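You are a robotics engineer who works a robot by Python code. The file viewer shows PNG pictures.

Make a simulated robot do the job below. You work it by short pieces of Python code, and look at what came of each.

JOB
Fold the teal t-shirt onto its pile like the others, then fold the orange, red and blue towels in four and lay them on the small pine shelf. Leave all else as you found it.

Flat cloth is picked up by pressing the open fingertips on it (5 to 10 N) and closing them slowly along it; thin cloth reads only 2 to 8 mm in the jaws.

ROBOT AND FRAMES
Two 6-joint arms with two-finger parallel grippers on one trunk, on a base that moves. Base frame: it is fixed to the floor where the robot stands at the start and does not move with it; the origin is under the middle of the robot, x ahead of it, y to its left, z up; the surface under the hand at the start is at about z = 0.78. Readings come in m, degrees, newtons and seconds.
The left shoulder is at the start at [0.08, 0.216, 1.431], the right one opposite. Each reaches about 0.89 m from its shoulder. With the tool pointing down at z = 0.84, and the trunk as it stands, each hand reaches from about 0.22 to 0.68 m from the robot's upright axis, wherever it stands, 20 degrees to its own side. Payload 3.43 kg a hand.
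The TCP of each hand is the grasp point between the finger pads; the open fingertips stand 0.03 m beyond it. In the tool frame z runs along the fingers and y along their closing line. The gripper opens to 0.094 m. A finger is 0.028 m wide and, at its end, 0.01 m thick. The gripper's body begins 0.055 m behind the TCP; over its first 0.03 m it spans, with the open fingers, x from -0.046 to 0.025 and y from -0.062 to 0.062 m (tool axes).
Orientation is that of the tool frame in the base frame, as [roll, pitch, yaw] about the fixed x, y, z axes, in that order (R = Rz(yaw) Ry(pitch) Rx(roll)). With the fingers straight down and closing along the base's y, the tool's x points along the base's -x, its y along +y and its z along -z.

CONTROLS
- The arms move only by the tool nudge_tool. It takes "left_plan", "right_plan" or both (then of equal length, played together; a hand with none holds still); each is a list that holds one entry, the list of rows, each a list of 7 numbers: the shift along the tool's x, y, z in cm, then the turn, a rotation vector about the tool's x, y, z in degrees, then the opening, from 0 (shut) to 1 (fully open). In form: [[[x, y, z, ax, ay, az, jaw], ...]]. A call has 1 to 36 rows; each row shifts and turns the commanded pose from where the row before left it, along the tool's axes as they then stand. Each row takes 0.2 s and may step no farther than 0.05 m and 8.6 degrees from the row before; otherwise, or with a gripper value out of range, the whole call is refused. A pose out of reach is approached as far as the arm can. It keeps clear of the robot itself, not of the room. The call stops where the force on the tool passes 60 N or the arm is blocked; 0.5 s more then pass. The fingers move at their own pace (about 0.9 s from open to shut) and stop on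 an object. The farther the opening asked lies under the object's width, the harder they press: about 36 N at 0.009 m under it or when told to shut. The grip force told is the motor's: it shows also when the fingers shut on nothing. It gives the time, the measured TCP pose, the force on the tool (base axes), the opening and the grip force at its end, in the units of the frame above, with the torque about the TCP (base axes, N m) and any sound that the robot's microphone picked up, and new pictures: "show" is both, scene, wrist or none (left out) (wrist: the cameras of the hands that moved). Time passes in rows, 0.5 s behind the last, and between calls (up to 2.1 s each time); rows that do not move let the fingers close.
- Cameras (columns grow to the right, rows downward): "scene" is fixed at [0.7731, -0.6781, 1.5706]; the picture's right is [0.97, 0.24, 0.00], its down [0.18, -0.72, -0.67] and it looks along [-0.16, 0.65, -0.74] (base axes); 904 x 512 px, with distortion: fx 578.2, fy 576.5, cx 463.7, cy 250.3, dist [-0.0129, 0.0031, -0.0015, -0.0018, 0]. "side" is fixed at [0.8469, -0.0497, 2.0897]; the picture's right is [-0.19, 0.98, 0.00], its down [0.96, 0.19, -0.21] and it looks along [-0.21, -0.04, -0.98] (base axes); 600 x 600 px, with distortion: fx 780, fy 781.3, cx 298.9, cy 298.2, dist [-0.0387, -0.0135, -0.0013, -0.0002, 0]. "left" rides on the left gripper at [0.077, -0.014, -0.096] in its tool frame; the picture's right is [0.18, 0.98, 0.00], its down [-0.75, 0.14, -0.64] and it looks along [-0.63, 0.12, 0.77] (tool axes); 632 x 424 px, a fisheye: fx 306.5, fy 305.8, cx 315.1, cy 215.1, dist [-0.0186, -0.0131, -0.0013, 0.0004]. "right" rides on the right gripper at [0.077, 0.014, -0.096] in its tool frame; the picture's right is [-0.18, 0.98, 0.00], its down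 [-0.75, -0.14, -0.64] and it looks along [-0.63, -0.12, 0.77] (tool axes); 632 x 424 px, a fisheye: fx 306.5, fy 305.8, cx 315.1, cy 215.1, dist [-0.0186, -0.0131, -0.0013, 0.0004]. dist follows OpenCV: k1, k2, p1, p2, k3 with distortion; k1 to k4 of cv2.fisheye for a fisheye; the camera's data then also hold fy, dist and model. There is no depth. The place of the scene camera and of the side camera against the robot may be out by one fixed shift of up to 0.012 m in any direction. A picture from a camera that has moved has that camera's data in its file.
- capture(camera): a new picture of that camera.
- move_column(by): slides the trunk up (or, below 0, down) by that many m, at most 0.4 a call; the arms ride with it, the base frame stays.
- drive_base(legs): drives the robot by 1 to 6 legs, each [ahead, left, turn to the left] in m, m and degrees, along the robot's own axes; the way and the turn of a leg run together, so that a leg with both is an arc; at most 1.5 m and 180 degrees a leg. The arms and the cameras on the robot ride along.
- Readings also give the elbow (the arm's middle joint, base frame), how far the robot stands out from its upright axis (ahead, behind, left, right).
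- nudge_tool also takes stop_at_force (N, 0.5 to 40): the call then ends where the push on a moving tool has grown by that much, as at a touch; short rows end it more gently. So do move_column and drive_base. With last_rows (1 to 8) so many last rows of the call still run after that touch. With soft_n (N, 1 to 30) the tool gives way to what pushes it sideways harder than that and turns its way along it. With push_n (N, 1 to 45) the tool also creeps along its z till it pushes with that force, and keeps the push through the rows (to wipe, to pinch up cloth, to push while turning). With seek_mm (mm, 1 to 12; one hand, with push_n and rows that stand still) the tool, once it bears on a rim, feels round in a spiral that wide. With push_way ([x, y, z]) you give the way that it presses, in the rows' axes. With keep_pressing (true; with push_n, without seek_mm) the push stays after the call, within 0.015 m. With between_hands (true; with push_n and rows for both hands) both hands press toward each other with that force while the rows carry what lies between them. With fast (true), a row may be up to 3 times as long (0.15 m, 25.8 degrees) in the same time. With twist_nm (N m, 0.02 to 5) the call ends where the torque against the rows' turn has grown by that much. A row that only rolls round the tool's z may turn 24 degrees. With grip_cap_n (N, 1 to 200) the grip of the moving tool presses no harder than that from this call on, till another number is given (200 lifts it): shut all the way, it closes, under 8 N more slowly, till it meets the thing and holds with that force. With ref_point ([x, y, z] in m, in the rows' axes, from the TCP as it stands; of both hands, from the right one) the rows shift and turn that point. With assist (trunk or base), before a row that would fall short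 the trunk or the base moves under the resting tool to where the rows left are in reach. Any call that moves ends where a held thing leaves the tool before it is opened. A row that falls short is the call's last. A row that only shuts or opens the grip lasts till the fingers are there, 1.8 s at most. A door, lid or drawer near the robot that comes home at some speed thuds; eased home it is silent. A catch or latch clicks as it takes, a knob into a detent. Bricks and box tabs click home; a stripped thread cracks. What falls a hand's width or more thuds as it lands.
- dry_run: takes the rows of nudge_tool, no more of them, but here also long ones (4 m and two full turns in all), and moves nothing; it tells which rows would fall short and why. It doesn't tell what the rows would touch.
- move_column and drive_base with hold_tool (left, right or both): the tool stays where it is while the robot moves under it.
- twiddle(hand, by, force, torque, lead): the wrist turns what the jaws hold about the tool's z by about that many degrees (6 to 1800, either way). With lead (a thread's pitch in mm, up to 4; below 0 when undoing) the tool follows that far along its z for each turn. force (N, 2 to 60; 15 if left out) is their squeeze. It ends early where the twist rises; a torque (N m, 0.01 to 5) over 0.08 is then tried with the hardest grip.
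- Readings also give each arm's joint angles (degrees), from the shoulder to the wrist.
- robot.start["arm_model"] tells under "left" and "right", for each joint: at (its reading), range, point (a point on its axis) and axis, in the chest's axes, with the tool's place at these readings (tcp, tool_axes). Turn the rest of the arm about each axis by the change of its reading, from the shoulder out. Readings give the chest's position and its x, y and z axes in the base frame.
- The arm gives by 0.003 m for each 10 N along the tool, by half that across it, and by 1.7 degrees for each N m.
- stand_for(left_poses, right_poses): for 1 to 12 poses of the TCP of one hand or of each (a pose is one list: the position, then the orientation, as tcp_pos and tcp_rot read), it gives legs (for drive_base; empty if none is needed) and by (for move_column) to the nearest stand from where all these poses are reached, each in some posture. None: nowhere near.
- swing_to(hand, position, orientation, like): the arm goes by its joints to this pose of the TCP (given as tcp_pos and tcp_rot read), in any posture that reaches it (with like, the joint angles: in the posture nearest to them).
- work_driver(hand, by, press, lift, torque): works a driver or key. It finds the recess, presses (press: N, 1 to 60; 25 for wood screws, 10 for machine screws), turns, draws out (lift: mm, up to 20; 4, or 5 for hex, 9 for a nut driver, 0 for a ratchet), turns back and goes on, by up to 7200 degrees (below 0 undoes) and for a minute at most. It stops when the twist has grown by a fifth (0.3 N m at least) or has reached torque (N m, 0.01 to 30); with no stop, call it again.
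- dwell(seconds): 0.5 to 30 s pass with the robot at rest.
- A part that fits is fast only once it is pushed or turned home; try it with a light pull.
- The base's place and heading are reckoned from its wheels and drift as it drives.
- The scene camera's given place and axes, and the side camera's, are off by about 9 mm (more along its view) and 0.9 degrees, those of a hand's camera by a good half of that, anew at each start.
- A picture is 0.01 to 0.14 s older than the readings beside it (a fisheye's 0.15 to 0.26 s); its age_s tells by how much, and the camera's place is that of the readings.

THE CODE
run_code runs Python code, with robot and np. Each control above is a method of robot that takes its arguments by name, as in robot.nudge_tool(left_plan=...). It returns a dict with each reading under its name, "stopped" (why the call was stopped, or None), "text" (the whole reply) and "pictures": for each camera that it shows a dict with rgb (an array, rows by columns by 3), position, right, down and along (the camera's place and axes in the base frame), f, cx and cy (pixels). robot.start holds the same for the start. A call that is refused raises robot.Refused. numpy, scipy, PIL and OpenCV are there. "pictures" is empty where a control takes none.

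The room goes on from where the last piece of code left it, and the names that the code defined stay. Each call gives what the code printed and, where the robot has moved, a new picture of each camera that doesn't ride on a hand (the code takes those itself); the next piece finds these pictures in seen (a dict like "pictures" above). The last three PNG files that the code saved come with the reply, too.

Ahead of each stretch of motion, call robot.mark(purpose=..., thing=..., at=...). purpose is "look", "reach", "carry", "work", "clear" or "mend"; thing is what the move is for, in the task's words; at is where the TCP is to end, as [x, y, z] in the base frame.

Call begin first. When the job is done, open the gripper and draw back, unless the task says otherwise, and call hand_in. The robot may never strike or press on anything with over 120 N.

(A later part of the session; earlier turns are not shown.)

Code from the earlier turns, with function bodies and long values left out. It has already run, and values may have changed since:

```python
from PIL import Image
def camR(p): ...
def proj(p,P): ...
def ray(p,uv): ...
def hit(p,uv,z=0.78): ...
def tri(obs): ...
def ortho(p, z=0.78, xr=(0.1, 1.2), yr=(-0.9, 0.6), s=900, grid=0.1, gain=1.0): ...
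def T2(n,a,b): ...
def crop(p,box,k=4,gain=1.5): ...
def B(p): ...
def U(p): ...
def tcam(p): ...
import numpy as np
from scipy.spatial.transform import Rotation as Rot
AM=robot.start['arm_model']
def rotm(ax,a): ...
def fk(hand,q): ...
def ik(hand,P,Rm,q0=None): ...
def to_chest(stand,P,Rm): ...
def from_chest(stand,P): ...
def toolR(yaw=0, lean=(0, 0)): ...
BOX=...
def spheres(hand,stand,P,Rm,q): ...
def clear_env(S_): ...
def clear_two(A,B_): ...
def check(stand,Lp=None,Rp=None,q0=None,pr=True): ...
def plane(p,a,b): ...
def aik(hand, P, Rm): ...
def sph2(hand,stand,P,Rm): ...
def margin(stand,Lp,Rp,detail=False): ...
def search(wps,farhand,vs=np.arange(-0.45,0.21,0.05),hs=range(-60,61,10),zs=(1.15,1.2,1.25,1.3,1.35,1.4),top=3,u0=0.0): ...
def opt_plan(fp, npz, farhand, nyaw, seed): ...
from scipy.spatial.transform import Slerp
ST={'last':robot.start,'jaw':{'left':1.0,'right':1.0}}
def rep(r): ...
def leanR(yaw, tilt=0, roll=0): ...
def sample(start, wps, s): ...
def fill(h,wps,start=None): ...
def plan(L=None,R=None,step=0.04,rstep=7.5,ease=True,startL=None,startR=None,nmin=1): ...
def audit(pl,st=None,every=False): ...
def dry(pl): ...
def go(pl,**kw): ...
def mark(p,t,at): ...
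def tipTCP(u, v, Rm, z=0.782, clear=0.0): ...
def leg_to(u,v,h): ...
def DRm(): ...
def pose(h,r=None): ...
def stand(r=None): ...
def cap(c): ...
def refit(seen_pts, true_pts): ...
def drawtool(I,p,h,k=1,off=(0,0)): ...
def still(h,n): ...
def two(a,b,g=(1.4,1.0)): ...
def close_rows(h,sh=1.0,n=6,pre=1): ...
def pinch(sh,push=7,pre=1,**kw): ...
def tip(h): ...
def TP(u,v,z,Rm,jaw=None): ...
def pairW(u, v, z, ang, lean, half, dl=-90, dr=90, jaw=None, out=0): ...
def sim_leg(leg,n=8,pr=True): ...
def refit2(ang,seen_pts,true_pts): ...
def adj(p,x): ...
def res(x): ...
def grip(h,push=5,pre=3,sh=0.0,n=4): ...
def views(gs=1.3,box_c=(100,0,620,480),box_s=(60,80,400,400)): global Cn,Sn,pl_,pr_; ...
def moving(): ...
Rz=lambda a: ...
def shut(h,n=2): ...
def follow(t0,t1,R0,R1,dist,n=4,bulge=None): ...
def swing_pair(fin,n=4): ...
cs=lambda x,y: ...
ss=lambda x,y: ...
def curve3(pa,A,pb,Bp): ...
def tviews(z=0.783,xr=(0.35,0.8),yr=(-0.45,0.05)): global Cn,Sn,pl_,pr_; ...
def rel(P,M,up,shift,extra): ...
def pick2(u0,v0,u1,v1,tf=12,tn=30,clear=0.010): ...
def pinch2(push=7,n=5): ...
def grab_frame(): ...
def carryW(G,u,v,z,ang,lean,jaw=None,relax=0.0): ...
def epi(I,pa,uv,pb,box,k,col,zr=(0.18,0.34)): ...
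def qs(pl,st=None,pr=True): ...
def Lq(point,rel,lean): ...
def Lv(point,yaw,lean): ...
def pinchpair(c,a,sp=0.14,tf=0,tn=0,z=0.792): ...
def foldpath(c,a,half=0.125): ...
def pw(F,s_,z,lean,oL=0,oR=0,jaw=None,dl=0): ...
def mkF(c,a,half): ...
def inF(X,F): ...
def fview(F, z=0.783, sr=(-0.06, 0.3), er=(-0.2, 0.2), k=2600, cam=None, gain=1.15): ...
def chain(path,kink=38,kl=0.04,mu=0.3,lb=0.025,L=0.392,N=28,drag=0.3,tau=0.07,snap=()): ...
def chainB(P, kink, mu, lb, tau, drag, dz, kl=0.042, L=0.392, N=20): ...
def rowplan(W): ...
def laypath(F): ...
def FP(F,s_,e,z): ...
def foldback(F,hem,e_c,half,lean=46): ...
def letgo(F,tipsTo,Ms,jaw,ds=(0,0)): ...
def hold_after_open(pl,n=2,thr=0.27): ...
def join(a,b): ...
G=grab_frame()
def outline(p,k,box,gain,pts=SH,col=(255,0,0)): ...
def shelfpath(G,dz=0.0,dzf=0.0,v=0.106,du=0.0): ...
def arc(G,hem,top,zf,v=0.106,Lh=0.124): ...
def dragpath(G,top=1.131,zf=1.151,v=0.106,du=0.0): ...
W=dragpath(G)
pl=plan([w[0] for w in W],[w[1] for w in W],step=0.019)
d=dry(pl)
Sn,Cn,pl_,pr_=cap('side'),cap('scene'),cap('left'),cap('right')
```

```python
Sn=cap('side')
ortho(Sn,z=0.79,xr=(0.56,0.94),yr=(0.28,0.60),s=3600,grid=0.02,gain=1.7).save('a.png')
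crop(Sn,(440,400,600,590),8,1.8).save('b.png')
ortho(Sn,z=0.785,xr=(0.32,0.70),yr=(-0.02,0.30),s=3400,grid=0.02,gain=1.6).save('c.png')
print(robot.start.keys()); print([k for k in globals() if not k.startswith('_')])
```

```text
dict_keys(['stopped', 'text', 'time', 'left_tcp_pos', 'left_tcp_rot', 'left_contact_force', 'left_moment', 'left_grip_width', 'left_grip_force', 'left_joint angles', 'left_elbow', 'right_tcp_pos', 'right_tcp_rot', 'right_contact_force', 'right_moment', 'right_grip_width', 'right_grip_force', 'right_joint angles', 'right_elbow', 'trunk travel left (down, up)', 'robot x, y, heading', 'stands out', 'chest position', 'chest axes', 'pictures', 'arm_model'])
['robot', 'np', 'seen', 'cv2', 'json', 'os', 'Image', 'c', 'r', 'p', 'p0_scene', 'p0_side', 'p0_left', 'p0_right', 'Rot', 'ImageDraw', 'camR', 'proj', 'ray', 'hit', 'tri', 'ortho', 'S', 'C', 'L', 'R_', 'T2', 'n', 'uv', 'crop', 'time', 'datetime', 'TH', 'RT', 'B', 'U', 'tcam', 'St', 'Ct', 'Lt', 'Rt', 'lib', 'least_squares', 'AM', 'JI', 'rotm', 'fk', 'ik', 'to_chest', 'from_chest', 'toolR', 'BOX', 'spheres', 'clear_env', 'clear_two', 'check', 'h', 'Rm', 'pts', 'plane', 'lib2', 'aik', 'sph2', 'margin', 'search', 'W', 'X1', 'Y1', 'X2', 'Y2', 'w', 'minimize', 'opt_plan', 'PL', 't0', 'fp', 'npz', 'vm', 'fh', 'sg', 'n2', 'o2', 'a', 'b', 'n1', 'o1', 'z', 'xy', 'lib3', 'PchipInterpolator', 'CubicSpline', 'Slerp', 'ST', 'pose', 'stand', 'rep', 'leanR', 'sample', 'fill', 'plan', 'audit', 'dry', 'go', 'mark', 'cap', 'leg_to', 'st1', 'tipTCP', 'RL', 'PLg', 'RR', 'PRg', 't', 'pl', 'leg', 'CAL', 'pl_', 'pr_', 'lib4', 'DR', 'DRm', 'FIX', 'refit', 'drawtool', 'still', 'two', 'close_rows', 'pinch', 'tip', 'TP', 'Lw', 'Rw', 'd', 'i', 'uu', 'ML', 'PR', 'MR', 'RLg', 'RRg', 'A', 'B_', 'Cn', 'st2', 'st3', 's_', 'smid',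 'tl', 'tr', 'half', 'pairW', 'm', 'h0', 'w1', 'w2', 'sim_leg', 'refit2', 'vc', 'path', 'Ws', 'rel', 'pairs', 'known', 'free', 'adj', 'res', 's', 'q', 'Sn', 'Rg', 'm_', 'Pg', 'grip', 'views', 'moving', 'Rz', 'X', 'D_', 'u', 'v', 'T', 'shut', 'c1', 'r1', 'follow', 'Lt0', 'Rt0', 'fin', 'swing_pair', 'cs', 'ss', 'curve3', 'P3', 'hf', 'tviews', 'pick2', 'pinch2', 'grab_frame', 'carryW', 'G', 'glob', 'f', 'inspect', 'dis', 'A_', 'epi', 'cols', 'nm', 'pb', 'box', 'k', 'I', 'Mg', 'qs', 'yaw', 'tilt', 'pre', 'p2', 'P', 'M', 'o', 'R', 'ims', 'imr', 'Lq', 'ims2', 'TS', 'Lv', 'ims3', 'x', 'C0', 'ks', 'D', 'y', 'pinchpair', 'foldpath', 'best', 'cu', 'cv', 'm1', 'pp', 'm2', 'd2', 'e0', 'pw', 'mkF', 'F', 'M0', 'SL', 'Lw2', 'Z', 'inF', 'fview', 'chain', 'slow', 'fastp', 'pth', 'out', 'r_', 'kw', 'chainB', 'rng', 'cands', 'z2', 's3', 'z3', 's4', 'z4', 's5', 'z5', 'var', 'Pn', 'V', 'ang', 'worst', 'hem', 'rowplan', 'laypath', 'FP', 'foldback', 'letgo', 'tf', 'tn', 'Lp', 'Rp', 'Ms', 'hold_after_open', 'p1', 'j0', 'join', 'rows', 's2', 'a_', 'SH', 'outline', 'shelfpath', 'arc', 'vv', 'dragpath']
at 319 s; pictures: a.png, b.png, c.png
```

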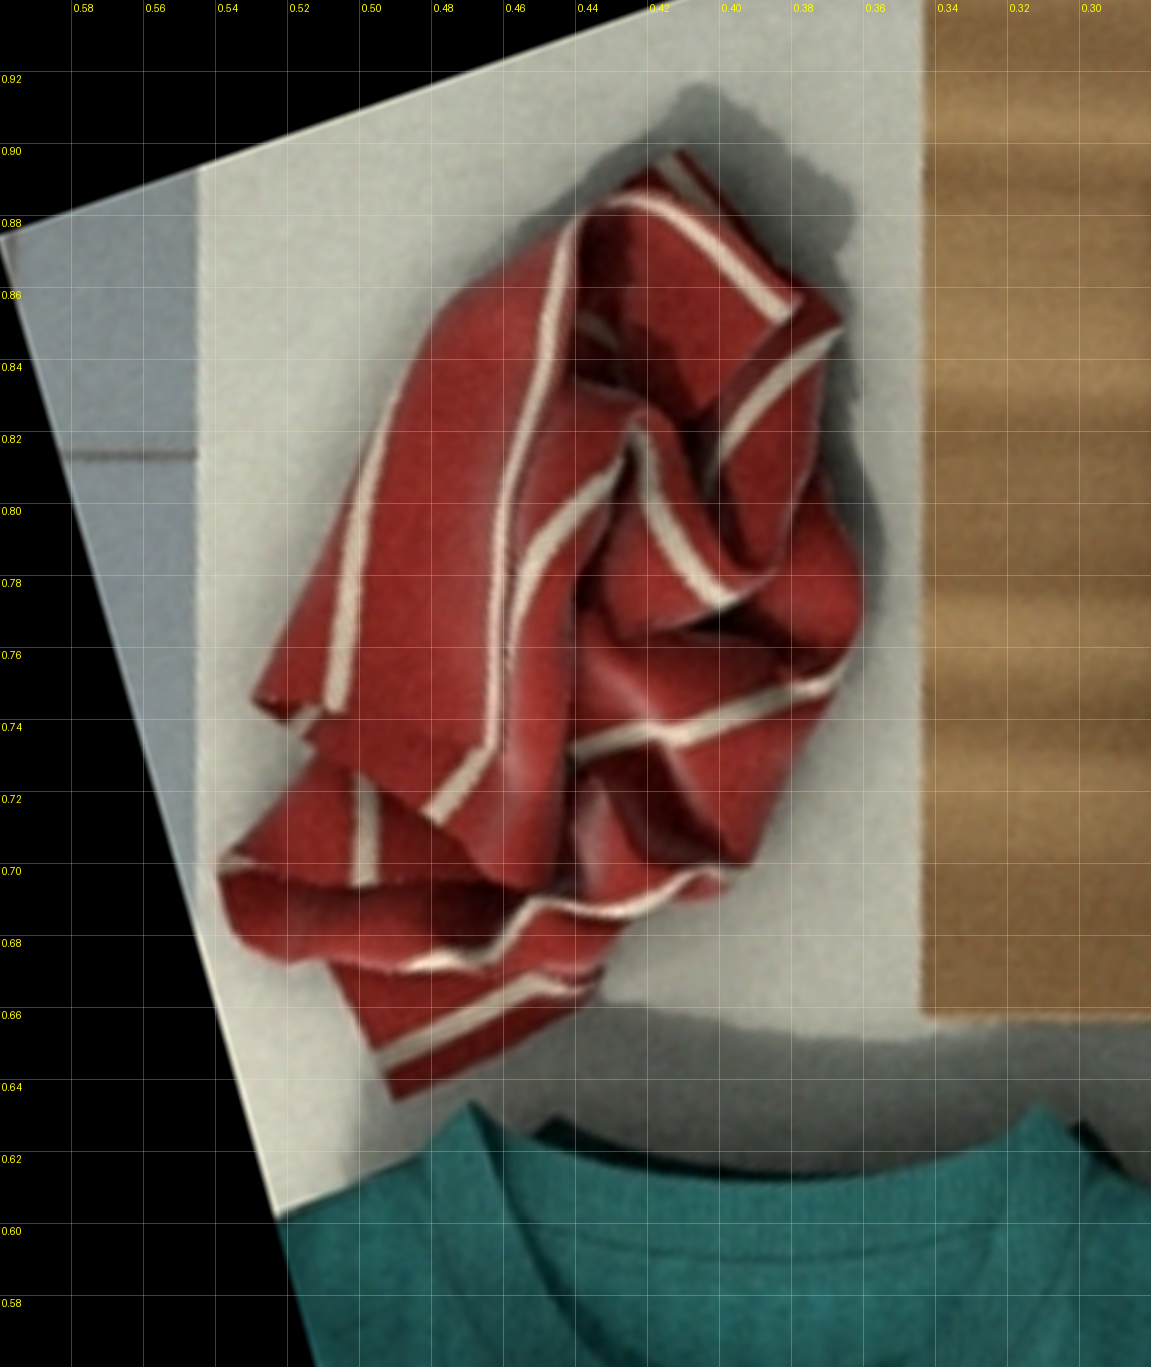

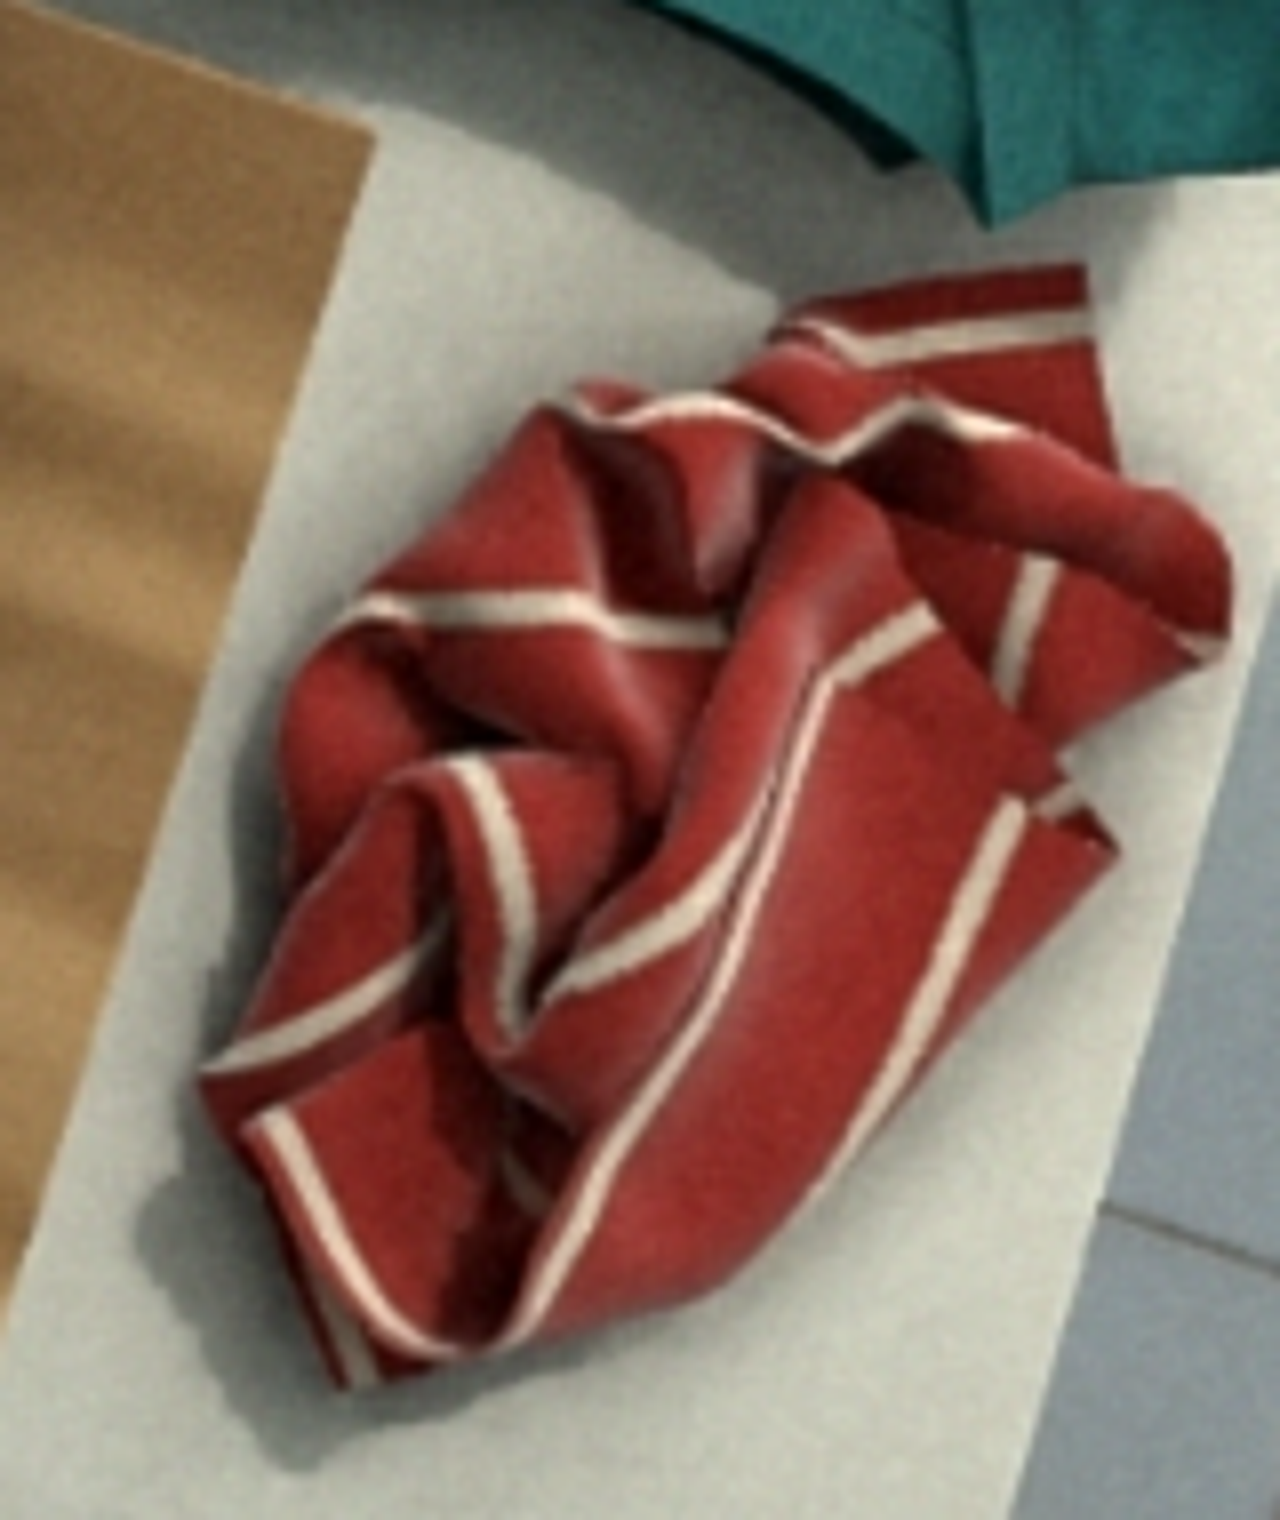

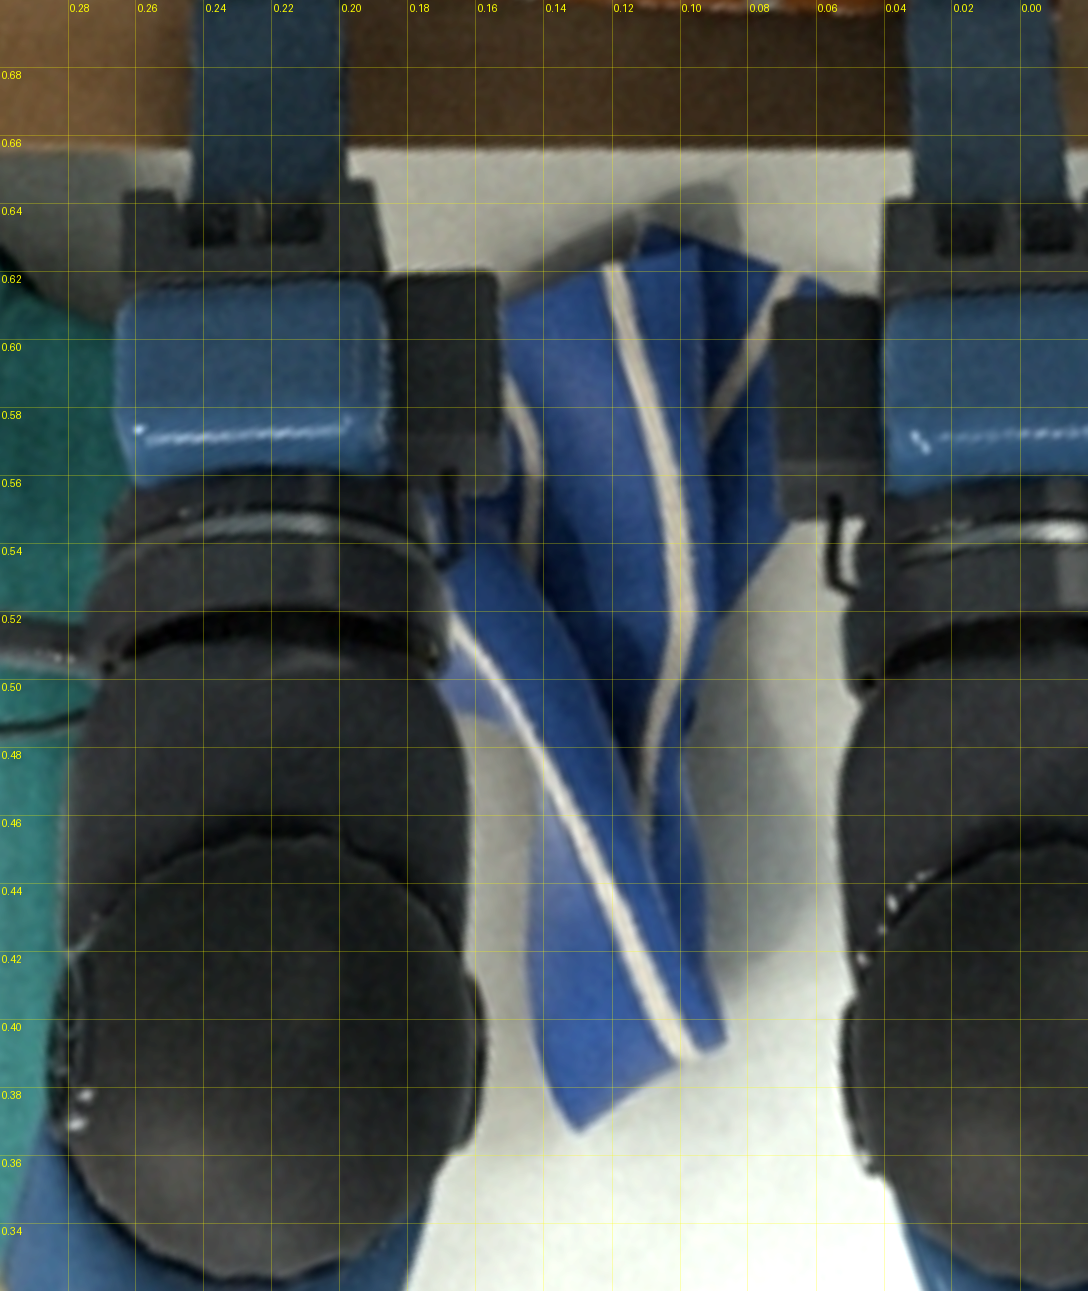

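```python
print(ST['last']['trunk travel left (down, up)'], BOX)
s=stand()
for ch in (1.40,1.33,1.28,1.23,1.18):
    for tl in (8,0,-8):
        Mg=leanR(-17,tl);P=tipTCP(0.654,0.484,Mg)
        st=(s[0],s[1],s[2],ch)
        p,R=to_chest(st,P,Mg);q,e=ik('left',p,R,np.array([10,30,70,0,-80,0.]))
        print(ch,tl,q.round(0),round(e,4),np.round(Mg[:,2],2), margin(st,(P,Mg),TP(0.5,-0.2,1.0,leanR(30,50))[:2],True))
print(AM['left'] if len(str(AM['left']))<1500 else str(AM['left'])[:1500])
```

```text
[-0.834, 0.006] {'shelf': ((0.7, -0.06, 1.108), (0.98, 0.275, 1.135)), 'sill': ((0.914, -1.2, 0.99), (1.1, -0.1, 1.022)), 'wall': ((0.975, -1.5, 0), (1.2, 1.5, 2.5)), 'table': ((0.238, -0.675, 0.74), (0.96, 0.548, 0.78))}
1.4 8 [ 20.  50.  12.   6. -56. -40.] 0.4546 [ 0.13 -0.04 -0.99] [(-0.008, 'leftreach'), (0.047, 'rightcol'), (0.078, 'lefttable')]
1.4 0 [ 18.  51.  12.  -0. -60. -35.] 2.1058 [ 0.  0. -1.] [(-0.029, 'leftreach'), (0.047, 'rightcol'), (0.076, 'lefttable')]
1.4 -8 [ 16.  52.  12.  -5. -64. -32.] 3.7749 [-0.13  0.04 -0.99] [(-0.053, 'leftreach'), (0.047, 'rightcol'), (0.075, 'lefttable')]
1.33 8 [ 20.  39.  47.   5. -80. -38.] 0.0 [ 0.13 -0.04 -0.99] [(0.029, 'leftreach'), (0.059, 'rightj6'), (0.061, 'rightel')]
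1.33 0 [ 18.  49.  30.  -0. -78. -35.] 0.0 [ 0.  0. -1.] [(0.006, 'leftreach'), (0.059, 'rightj6'), (0.061, 'rightel')]
1.33 -8 [ 16.  57.  12.  -5. -74. -32.] 1.2081 [-0.13  0.04 -0.99] [(-0.019, 'leftreach'), (0.059, 'rightj6'), (0.061, 'rightel')]
1.28 8 [ 20.  38.  58.   5. -90. -37.] 0.0 [ 0.13 -0.04 -0.99] [(0.028, 'rightj6'), (0.043, 'rightel'), (0.051, 'leftreach')]
1.28 0 [ 18.  45.  46.  -0. -91. -35.] 0.0 [ 0.  0. -1.] [(0.027, 'leftreach'), (0.028, 'rightj6'), (0.043, 'rightel')]
1.28 -8 [ 16.  55.  25.  -4. -87. -33.] 0.0 [-0.13  0.04 -0.99] [(0.002, 'leftreach'), (0.028, 'rightj6'), (0.043, 'rightel')]
1.23 8 [ 20.  39.  66.   5. -98. -36.] 0.0 [ 0.13 -0.04 -0.99] [(-0.002, 'rightj6'), (0.031, 'rightel'), (0.059, 'righttable')]
1.23 0 [  18.   44.   56.   -0. -100.  -35.] 0.0 [ 0.  0. -1.] [(-0.002, 'rightj6'), (0.031, 'rightel'), (0.046, 'leftreach')]
1.23 -8 [  16.   52.   42.   -4. -100.  -34.] 0.0 [-0.13  0.04 -0.99] [(-0.002, 'rightj6'), (0.02, 'leftreach'), (0.031, 'rightel')]
1.18 8 [  20.   41.   71.    5. -106.  -35.] 0.0 [ 0.13 -0.04 -0.99] [(-0.031, 'rightj6'), (0.021, 'righttable'), (0.024, 'rightel')]
1.18 0 [  18.   46.   62.   -0. -108.  -35.] 0.0 [ 0.  0. -1.] [(-0.031, 'rightj6'), (0.021, 'righttable'), (0.024, 'rightel')]
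1.18 -8 [  16.   52.   50.   -5. -109.  -35.] 0.0 [-0.13  0.04 -0.99] [(-0.031, 'rightj6'), (0.021, 'righttable'), (0.024, 'rightel')]
{'at': [-32.68, 27.42, 0.0, 77.76, -0.03, -105.28, 32.64], 'range': [[-107.0, 107.0], [-66.0, 124.0], [0.0, 0.0], [2.0, 147.0], [-164.0, 164.0], [-115.0, 115.0], [-172.0, 172.0]], 'point': [[0.0797, 0.2158, 0.1021], [0.0797, 0.2158, 0.0002], [0.1218, 0.1887, -0.0963], [0.2479, 0.1079, -0.3044], [0.3386, 0.0497, -0.3135], [0.514, -0.0628, -0.2569], [0.5139, -0.0627, -0.3269]], 'axis': [[-0.0002, 0.0001, 1.0], [-0.54, -0.8417, 0.0], [0.0, 0.0, 0.0], [-0.54, -0.8417, 0.0], [-0.8122, 0.5211, -0.2622], [-0.5398, -0.8418, -0.0006], [0.0009, -0.0013, 1.0]], 'slides': [False, False, False, False, False, False, False], 'tcp': [0.5138, -0.0626, -0.4619], 'tool_axes': [[-1.0, 0.0006, 0.0009], [0.0006, 1.0, 0.0013], [-0.0009, 0.0013, -1.0]]}
at 319 s; pictures: none, as the robot has not moved
```

```python
def shelfrel(h,dz=-0.002):
    P,M=pose(h);sg=1 if h=='left' else -1;up=sg*M[:,1];a=P+[0,0,dz];b=a+0.009*up;c=b+[-0.030,0,0.012];d=c+[-0.025,0,0.02]
    return [(a,M,0.0),(b,M,0.026),(c,M,0.026),(d,M,0.03)]
Mg=leanR(-17,4)
Lw=shelfrel('left');Rw=shelfrel('right')
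p1=rowplan([[Lw[0],Rw[0]],[Lw[1],Rw[1]],[Lw[1],Rw[1]]])
def cont(p1,L=None,R=None,jaw=None,**kw):
    old=dict(ST['jaw'])
    for h in p1: ST['jaw'][h]=p1[h]['rows'][-1][6]
    try: p2=plan(L,R,startL=(p1['left']['P'][-1],p1['left']['M'][-1]) if 'left' in p1 else None,startR=(p1['right']['P'][-1],p1['right']['M'][-1]) if 'right' in p1 else None,**kw)
    finally: ST['jaw']=old
    return join(p1,p2)
Mm=Slerp([0,1],Rot.from_matrix([Lw[0][1],Mg]))(0.45).as_matrix()
MRr=leanR(25,55);MmR=Slerp([0,1],Rot.from_matrix([Rw[0][1],MRr]))(0.45).as_matrix()
pl=cont(p1,Lw[2:]+[TP(0.655,0.30,1.18,Mm,0.04),TP(0.665,0.484,1.15,Mg,0.04)],Rw[2:]+[TP(0.61,-0.05,1.19,MmR,0.03),TP(0.50,-0.14,1.17,MRr,0.03)])
d=dry(pl);audit(pl);q=qs(pl);print(np.array(pl['left']['rows']).round(1))
```

```text
DRY every row is in reach
rows 18 tightest [((0.008, 16), 'leftj6'), ((0.033, 1), 'leftshelf'), ((0.034, 1), 'rightshelf'), ((0.034, 18), 'rightcol'), ((0.039, 18), 'rightel')]
left
[[ -16   26   87  -19  -60  -70    0]
 [ -16   26   87  -19  -60  -70    0]
 [ -15   27   87  -19  -60  -71    0]
 [ -15   27   87  -19  -60  -71    0]
 [ -16   24   92  -19  -63  -71    0]
 [ -17   21  101  -19  -69  -72    0]
 [ -17   22  103  -20  -75  -68    0]
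 [ -16   22  104  -19  -81  -64    0]
 [ -14   22  106  -18  -87  -61    0]
 [ -11   23  107  -16  -93  -58    0]
 [  -7   24  107  -14  -98  -56    0]
 [  -4   26  106  -12 -103  -53    0]
 [   0   29  103  -10 -106  -50    0]
 [   3   32   99   -7 -109  -47    0]
 [   7   34   94   -5 -111  -44    0]
 [  11   38   87   -2 -113  -41    0]
 [  15   42   79    0 -113  -38    0]
 [  17   46   71    2 -112  -36    0]
 [  19   48   67    3 -111  -35    0]]
right
[[-18  27  86 -14 -58 -73   0]
 [-18  26  86 -14 -58 -73   0]
 [-18  28  85 -14 -58 -74   0]
 [-18  28  85 -14 -58 -74   0]
 [-18  25  91 -14 -61 -74   0]
 [-20  22  99 -15 -67 -74   0]
 [-19  21 103 -13 -70 -70   0]
 [-18  19 107 -10 -73 -66   0]
 [-15  16 112  -6 -75 -62   0]
 [-12  12 118  -2 -77 -59   0]
 [ -9   9 122   2 -79 -55   0]
 [ -6   7 126   6 -81 -52   0]
 [ -3   4 128  10 -82 -48   0]
 [  1   2 131  15 -82 -44   0]
 [  5  -1 133  19 -83 -41   0]
 [  9  -3 135  24 -83 -38   0]
 [ 14  -6 136  30 -83 -36   0]
 [ 18  -8 136  34 -84 -35   0]
 [ 20  -9 137  36 -84 -34   0]]
[[-0.  -0.2  0.1  0.   0.   0.   0. ]
 [ 0.   0.9 -0.   0.   0.   0.   0.3]
 [ 0.   0.   0.   0.   0.   0.   0.3]
 [ 0.1 -0.5 -2.   0.   0.   0.   0.3]
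 [ 0.2  0.3 -3.8  0.   0.   0.   0.3]
 [ 0.5 -0.5 -1.   3.3  2.  -4.5  0.3]
 [ 1.7 -0.5 -0.7  4.   2.5 -5.5  0.4]
 [ 2.6 -0.2 -0.5  4.   2.5 -5.5  0.4]
 [ 3.   0.2 -0.2  4.   2.5 -5.5  0.4]
 [ 2.9  0.8  0.1  4.   2.5 -5.5  0.4]
 [ 2.2  1.2  0.4  4.   2.5 -5.5  0.4]
 [ 1.9  1.4  0.6  4.   2.5 -5.5  0.4]
 [ 1.9  1.8  0.8  4.   2.5 -5.5  0.4]
 [ 1.7  2.2  0.9  4.   2.5 -5.5  0.4]
 [ 1.5  2.6  0.9  4.   2.5 -5.5  0.4]
 [ 1.1  3.   0.9  4.   2.5 -5.5  0.4]
 [ 0.5  2.5  0.6  3.   1.9 -4.1  0.4]
 [ 0.1  1.2  0.2  1.4  0.9 -1.9  0.4]]
at 319 s; pictures: scene, side
```

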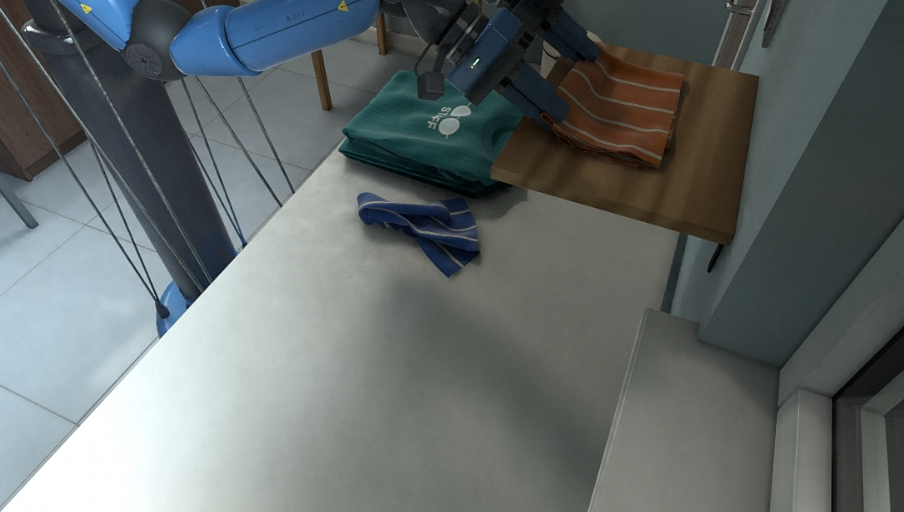

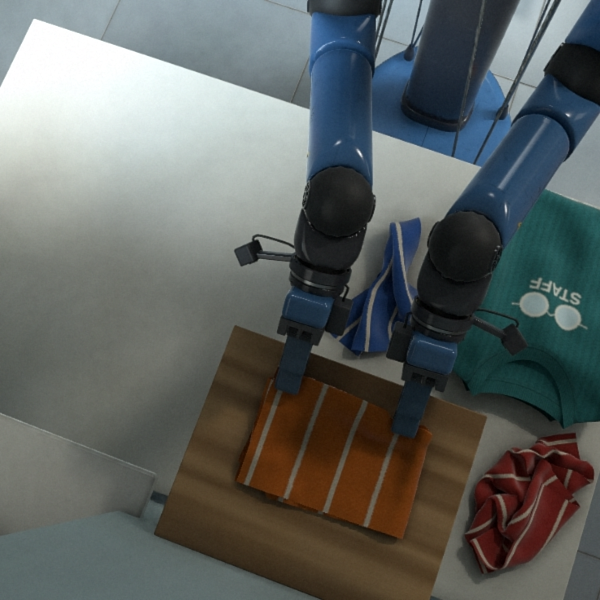

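```python
pl=cont(p1,Lw[2:],Rw[2:],step=0.025)
d=dry(pl);assert 'every row' in d['text']
mark('clear','orange towel',Rw[-1][0])
go(pl,grip_cap_n=200)
Sn,Cn,pl_,pr_=cap('side'),cap('scene'),cap('left'),cap('right')
crop(Cn,(470,0,780,260),5,1.6).save('a.png');ortho(Sn,z=1.136,xr=(0.68,1.0),yr=(-0.08,0.30),s=3000,grid=0.02,gain=1.5).save('b.png');two(pl_,pr_,(1.2,1.2)).save('c.png');print(tip('left'),tip('right'))
```

```text
DRY every row is in reach
t=320.5 stop=None stand=[0.006, 0.081, 0.179, 1.503]
  l uvz=[0.6832, 0.1776, 1.2048] yaw=-89 lean=(56,7) F=[-0.6, -1.2, -2.6] w=0.0296 g=0 q=[-17, 21, 0, 102, -19, -70, -73]
  r uvz=[0.6842, 0.0311, 1.2054] yaw=92 lean=(56,5) F=[1.3, 2.5, -3.0] w=0.0301 g=0 q=[-20, 22, 0, 101, -15, -69, -74]
  left joints allow a turn about the tool's z of: [100.0, -240.0]
  right joints allow a turn about the tool's z of: [240.0, -90.0]
[0.70797436 0.17961314 1.18794492] [0.70898315 0.03266523 1.18862546]
at 320 s; pictures: scene, side, a.png, b.png, c.png
```

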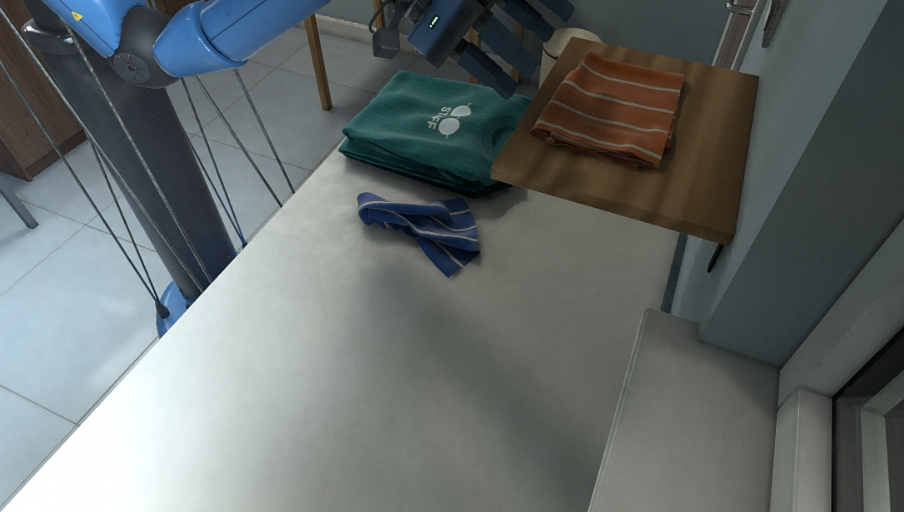

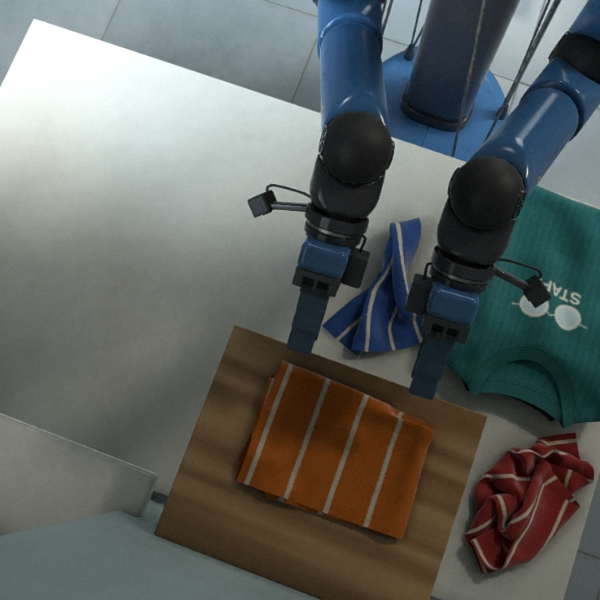

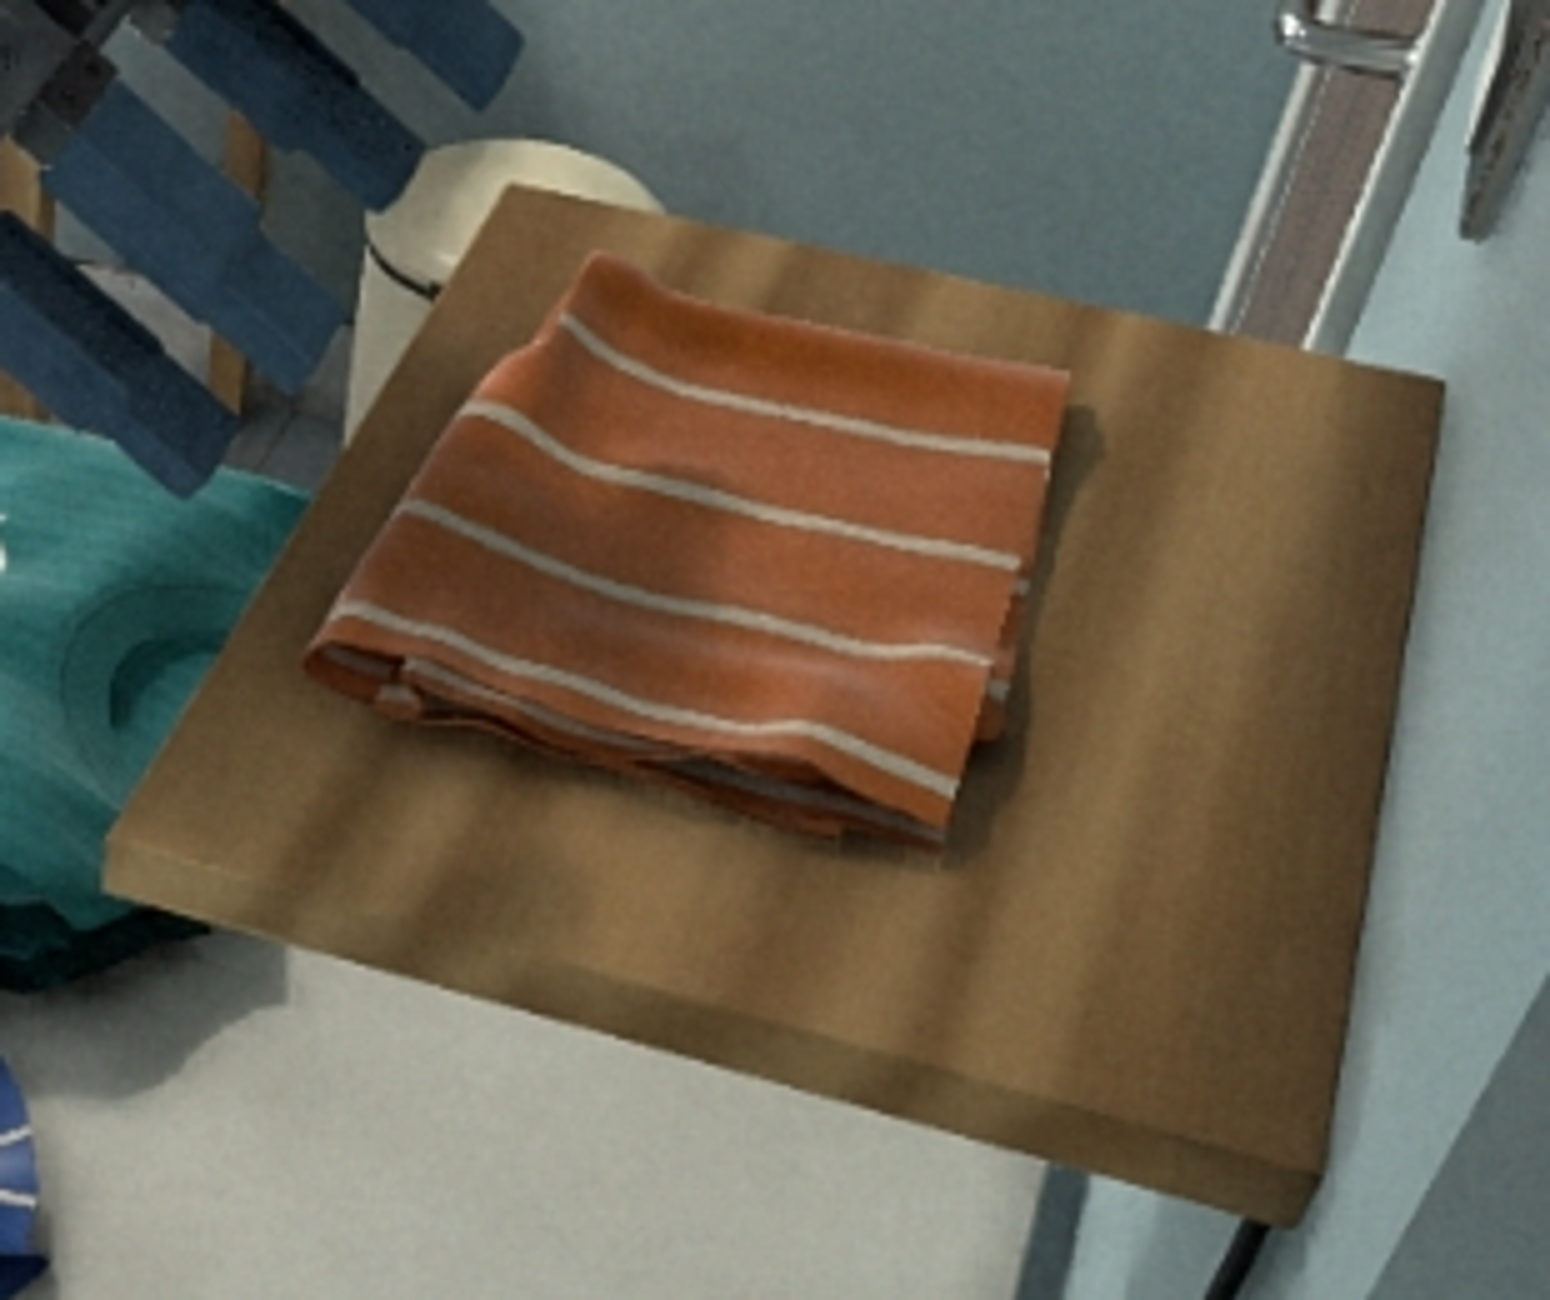

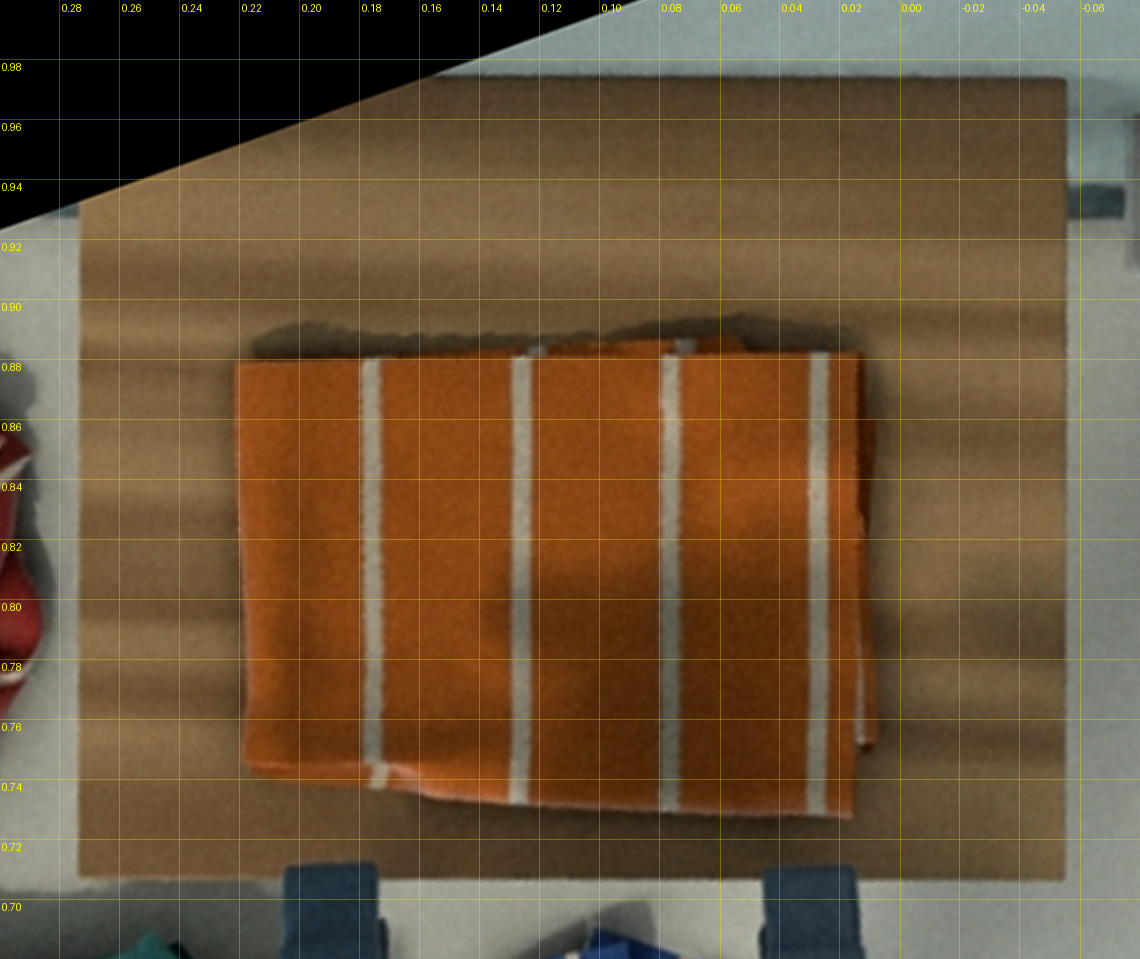

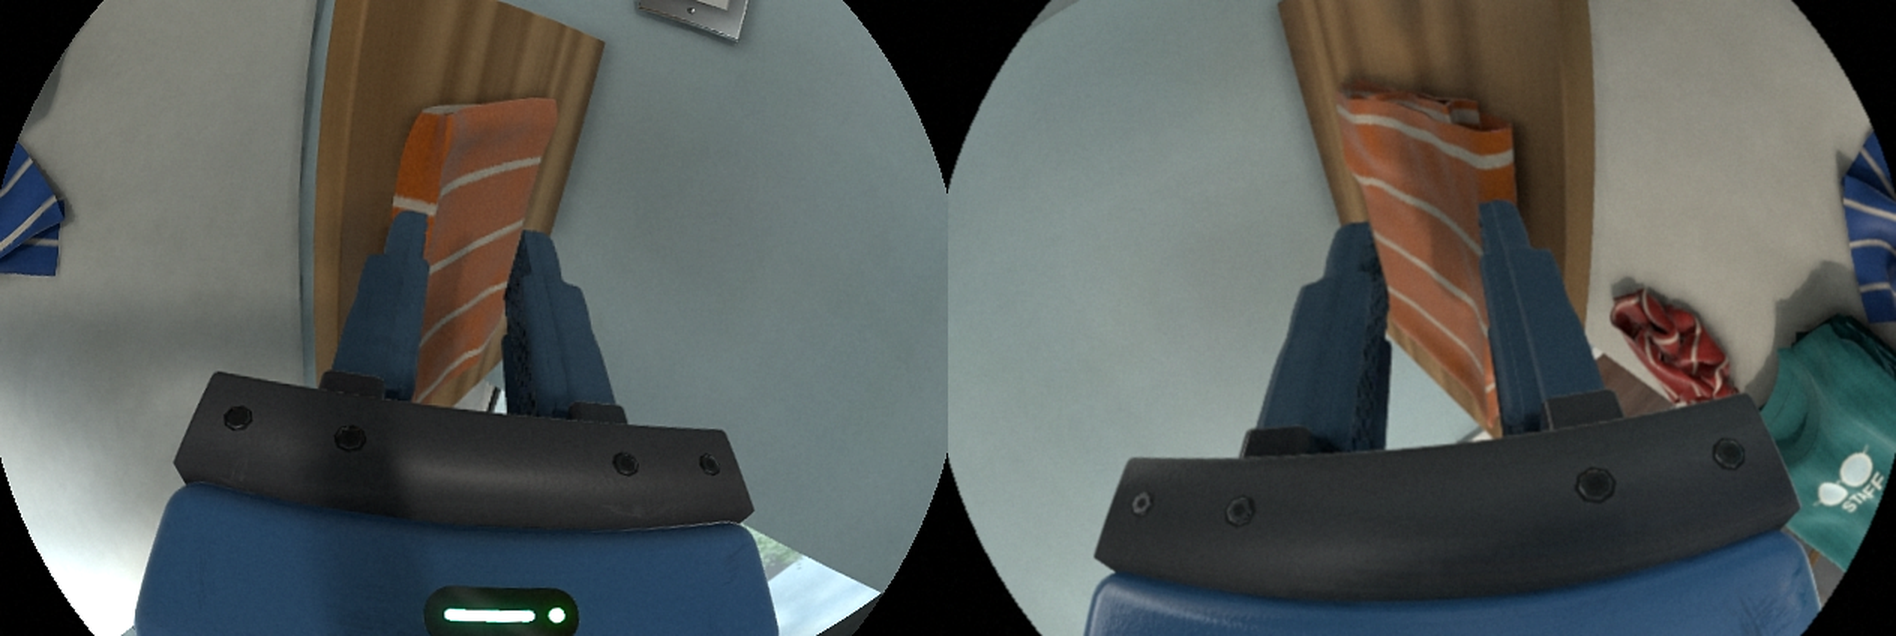

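```python
ORANGE_SIDE=Sn
Mg=leanR(-17,12);MRr=leanR(25,58)
Mm=Slerp([0,1],Rot.from_matrix([pose('left')[1],Mg]))(0.45).as_matrix();MmR=Slerp([0,1],Rot.from_matrix([pose('right')[1],MRr]))(0.45).as_matrix()
pl=plan([TP(0.665,0.31,1.19,Mm,0.04),TP(0.675,0.484,1.16,Mg,0.04)],[TP(0.64,-0.07,1.19,MmR,0.03),TP(0.56,-0.16,1.17,MRr,0.03)])
d=dry(pl);audit(pl);assert 'every row' in d['text']
mark('reach','red towel',TP(0.675,0.484,0.96,Mg)[0])
go(pl)
r=rep(robot.move_column(by=-0.20))
Sn,Cn,pl_,pr_=cap('side'),cap('scene'),cap('left'),cap('right')
Image.fromarray(np.clip(pl_['rgb']*1.3,0,255).astype(np.uint8)).resize((1896,1272),Image.BICUBIC).save('a.png');print(tip('left'),tip('right'))
```

```text
DRY every row is in reach
rows 13 tightest [((0.022, 11), 'leftj6'), ((0.049, 0), 'two'), ((0.057, 13), 'rightcol'), ((0.064, 0), 'leftcol'), ((0.081, 12), 'rightel')]
t=324.0 stop=None stand=[0.005, 0.081, 0.179, 1.503]
  l uvz=[0.6686, 0.4849, 1.1883] yaw=-17 lean=(12,-4) F=[-0.4, -0.6, -0.6] w=0.0396 g=0 q=[20, 45, 0, 74, 8, -108, -34]
  r uvz=[0.5358, -0.1704, 1.1862] yaw=25 lean=(55,34) F=[1.7, 1.1, 0.3] w=0.0301 g=0 q=[21, -1, 0, 126, 38, -80, -36]
  left joints allow a turn about the tool's z of: [130.0, -200.0]
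  right joints allow a turn about the tool's z of: [200.0, -130.0]
t=327.0 stop=None stand=[0.005, 0.08, 0.179, 1.303]
  l uvz=[0.6682, 0.4848, 0.9887] yaw=-17 lean=(12,-4) F=[-0.1, -0.4, -0.2] w=0.0396 g=0 q=[20, 45, 0, 74, 8, -108, -34]
  r uvz=[0.5362, -0.1706, 0.9871] yaw=25 lean=(55,34) F=[-0.1, 1.5, -2.4] w=0.0301 g=0 q=[21, -1, 0, 126, 38, -80, -36]
[0.67429934 0.48284677 0.95940001] [ 0.55923426 -0.15977982  0.97124695]
at 327 s; pictures: scene, side, a.png
```

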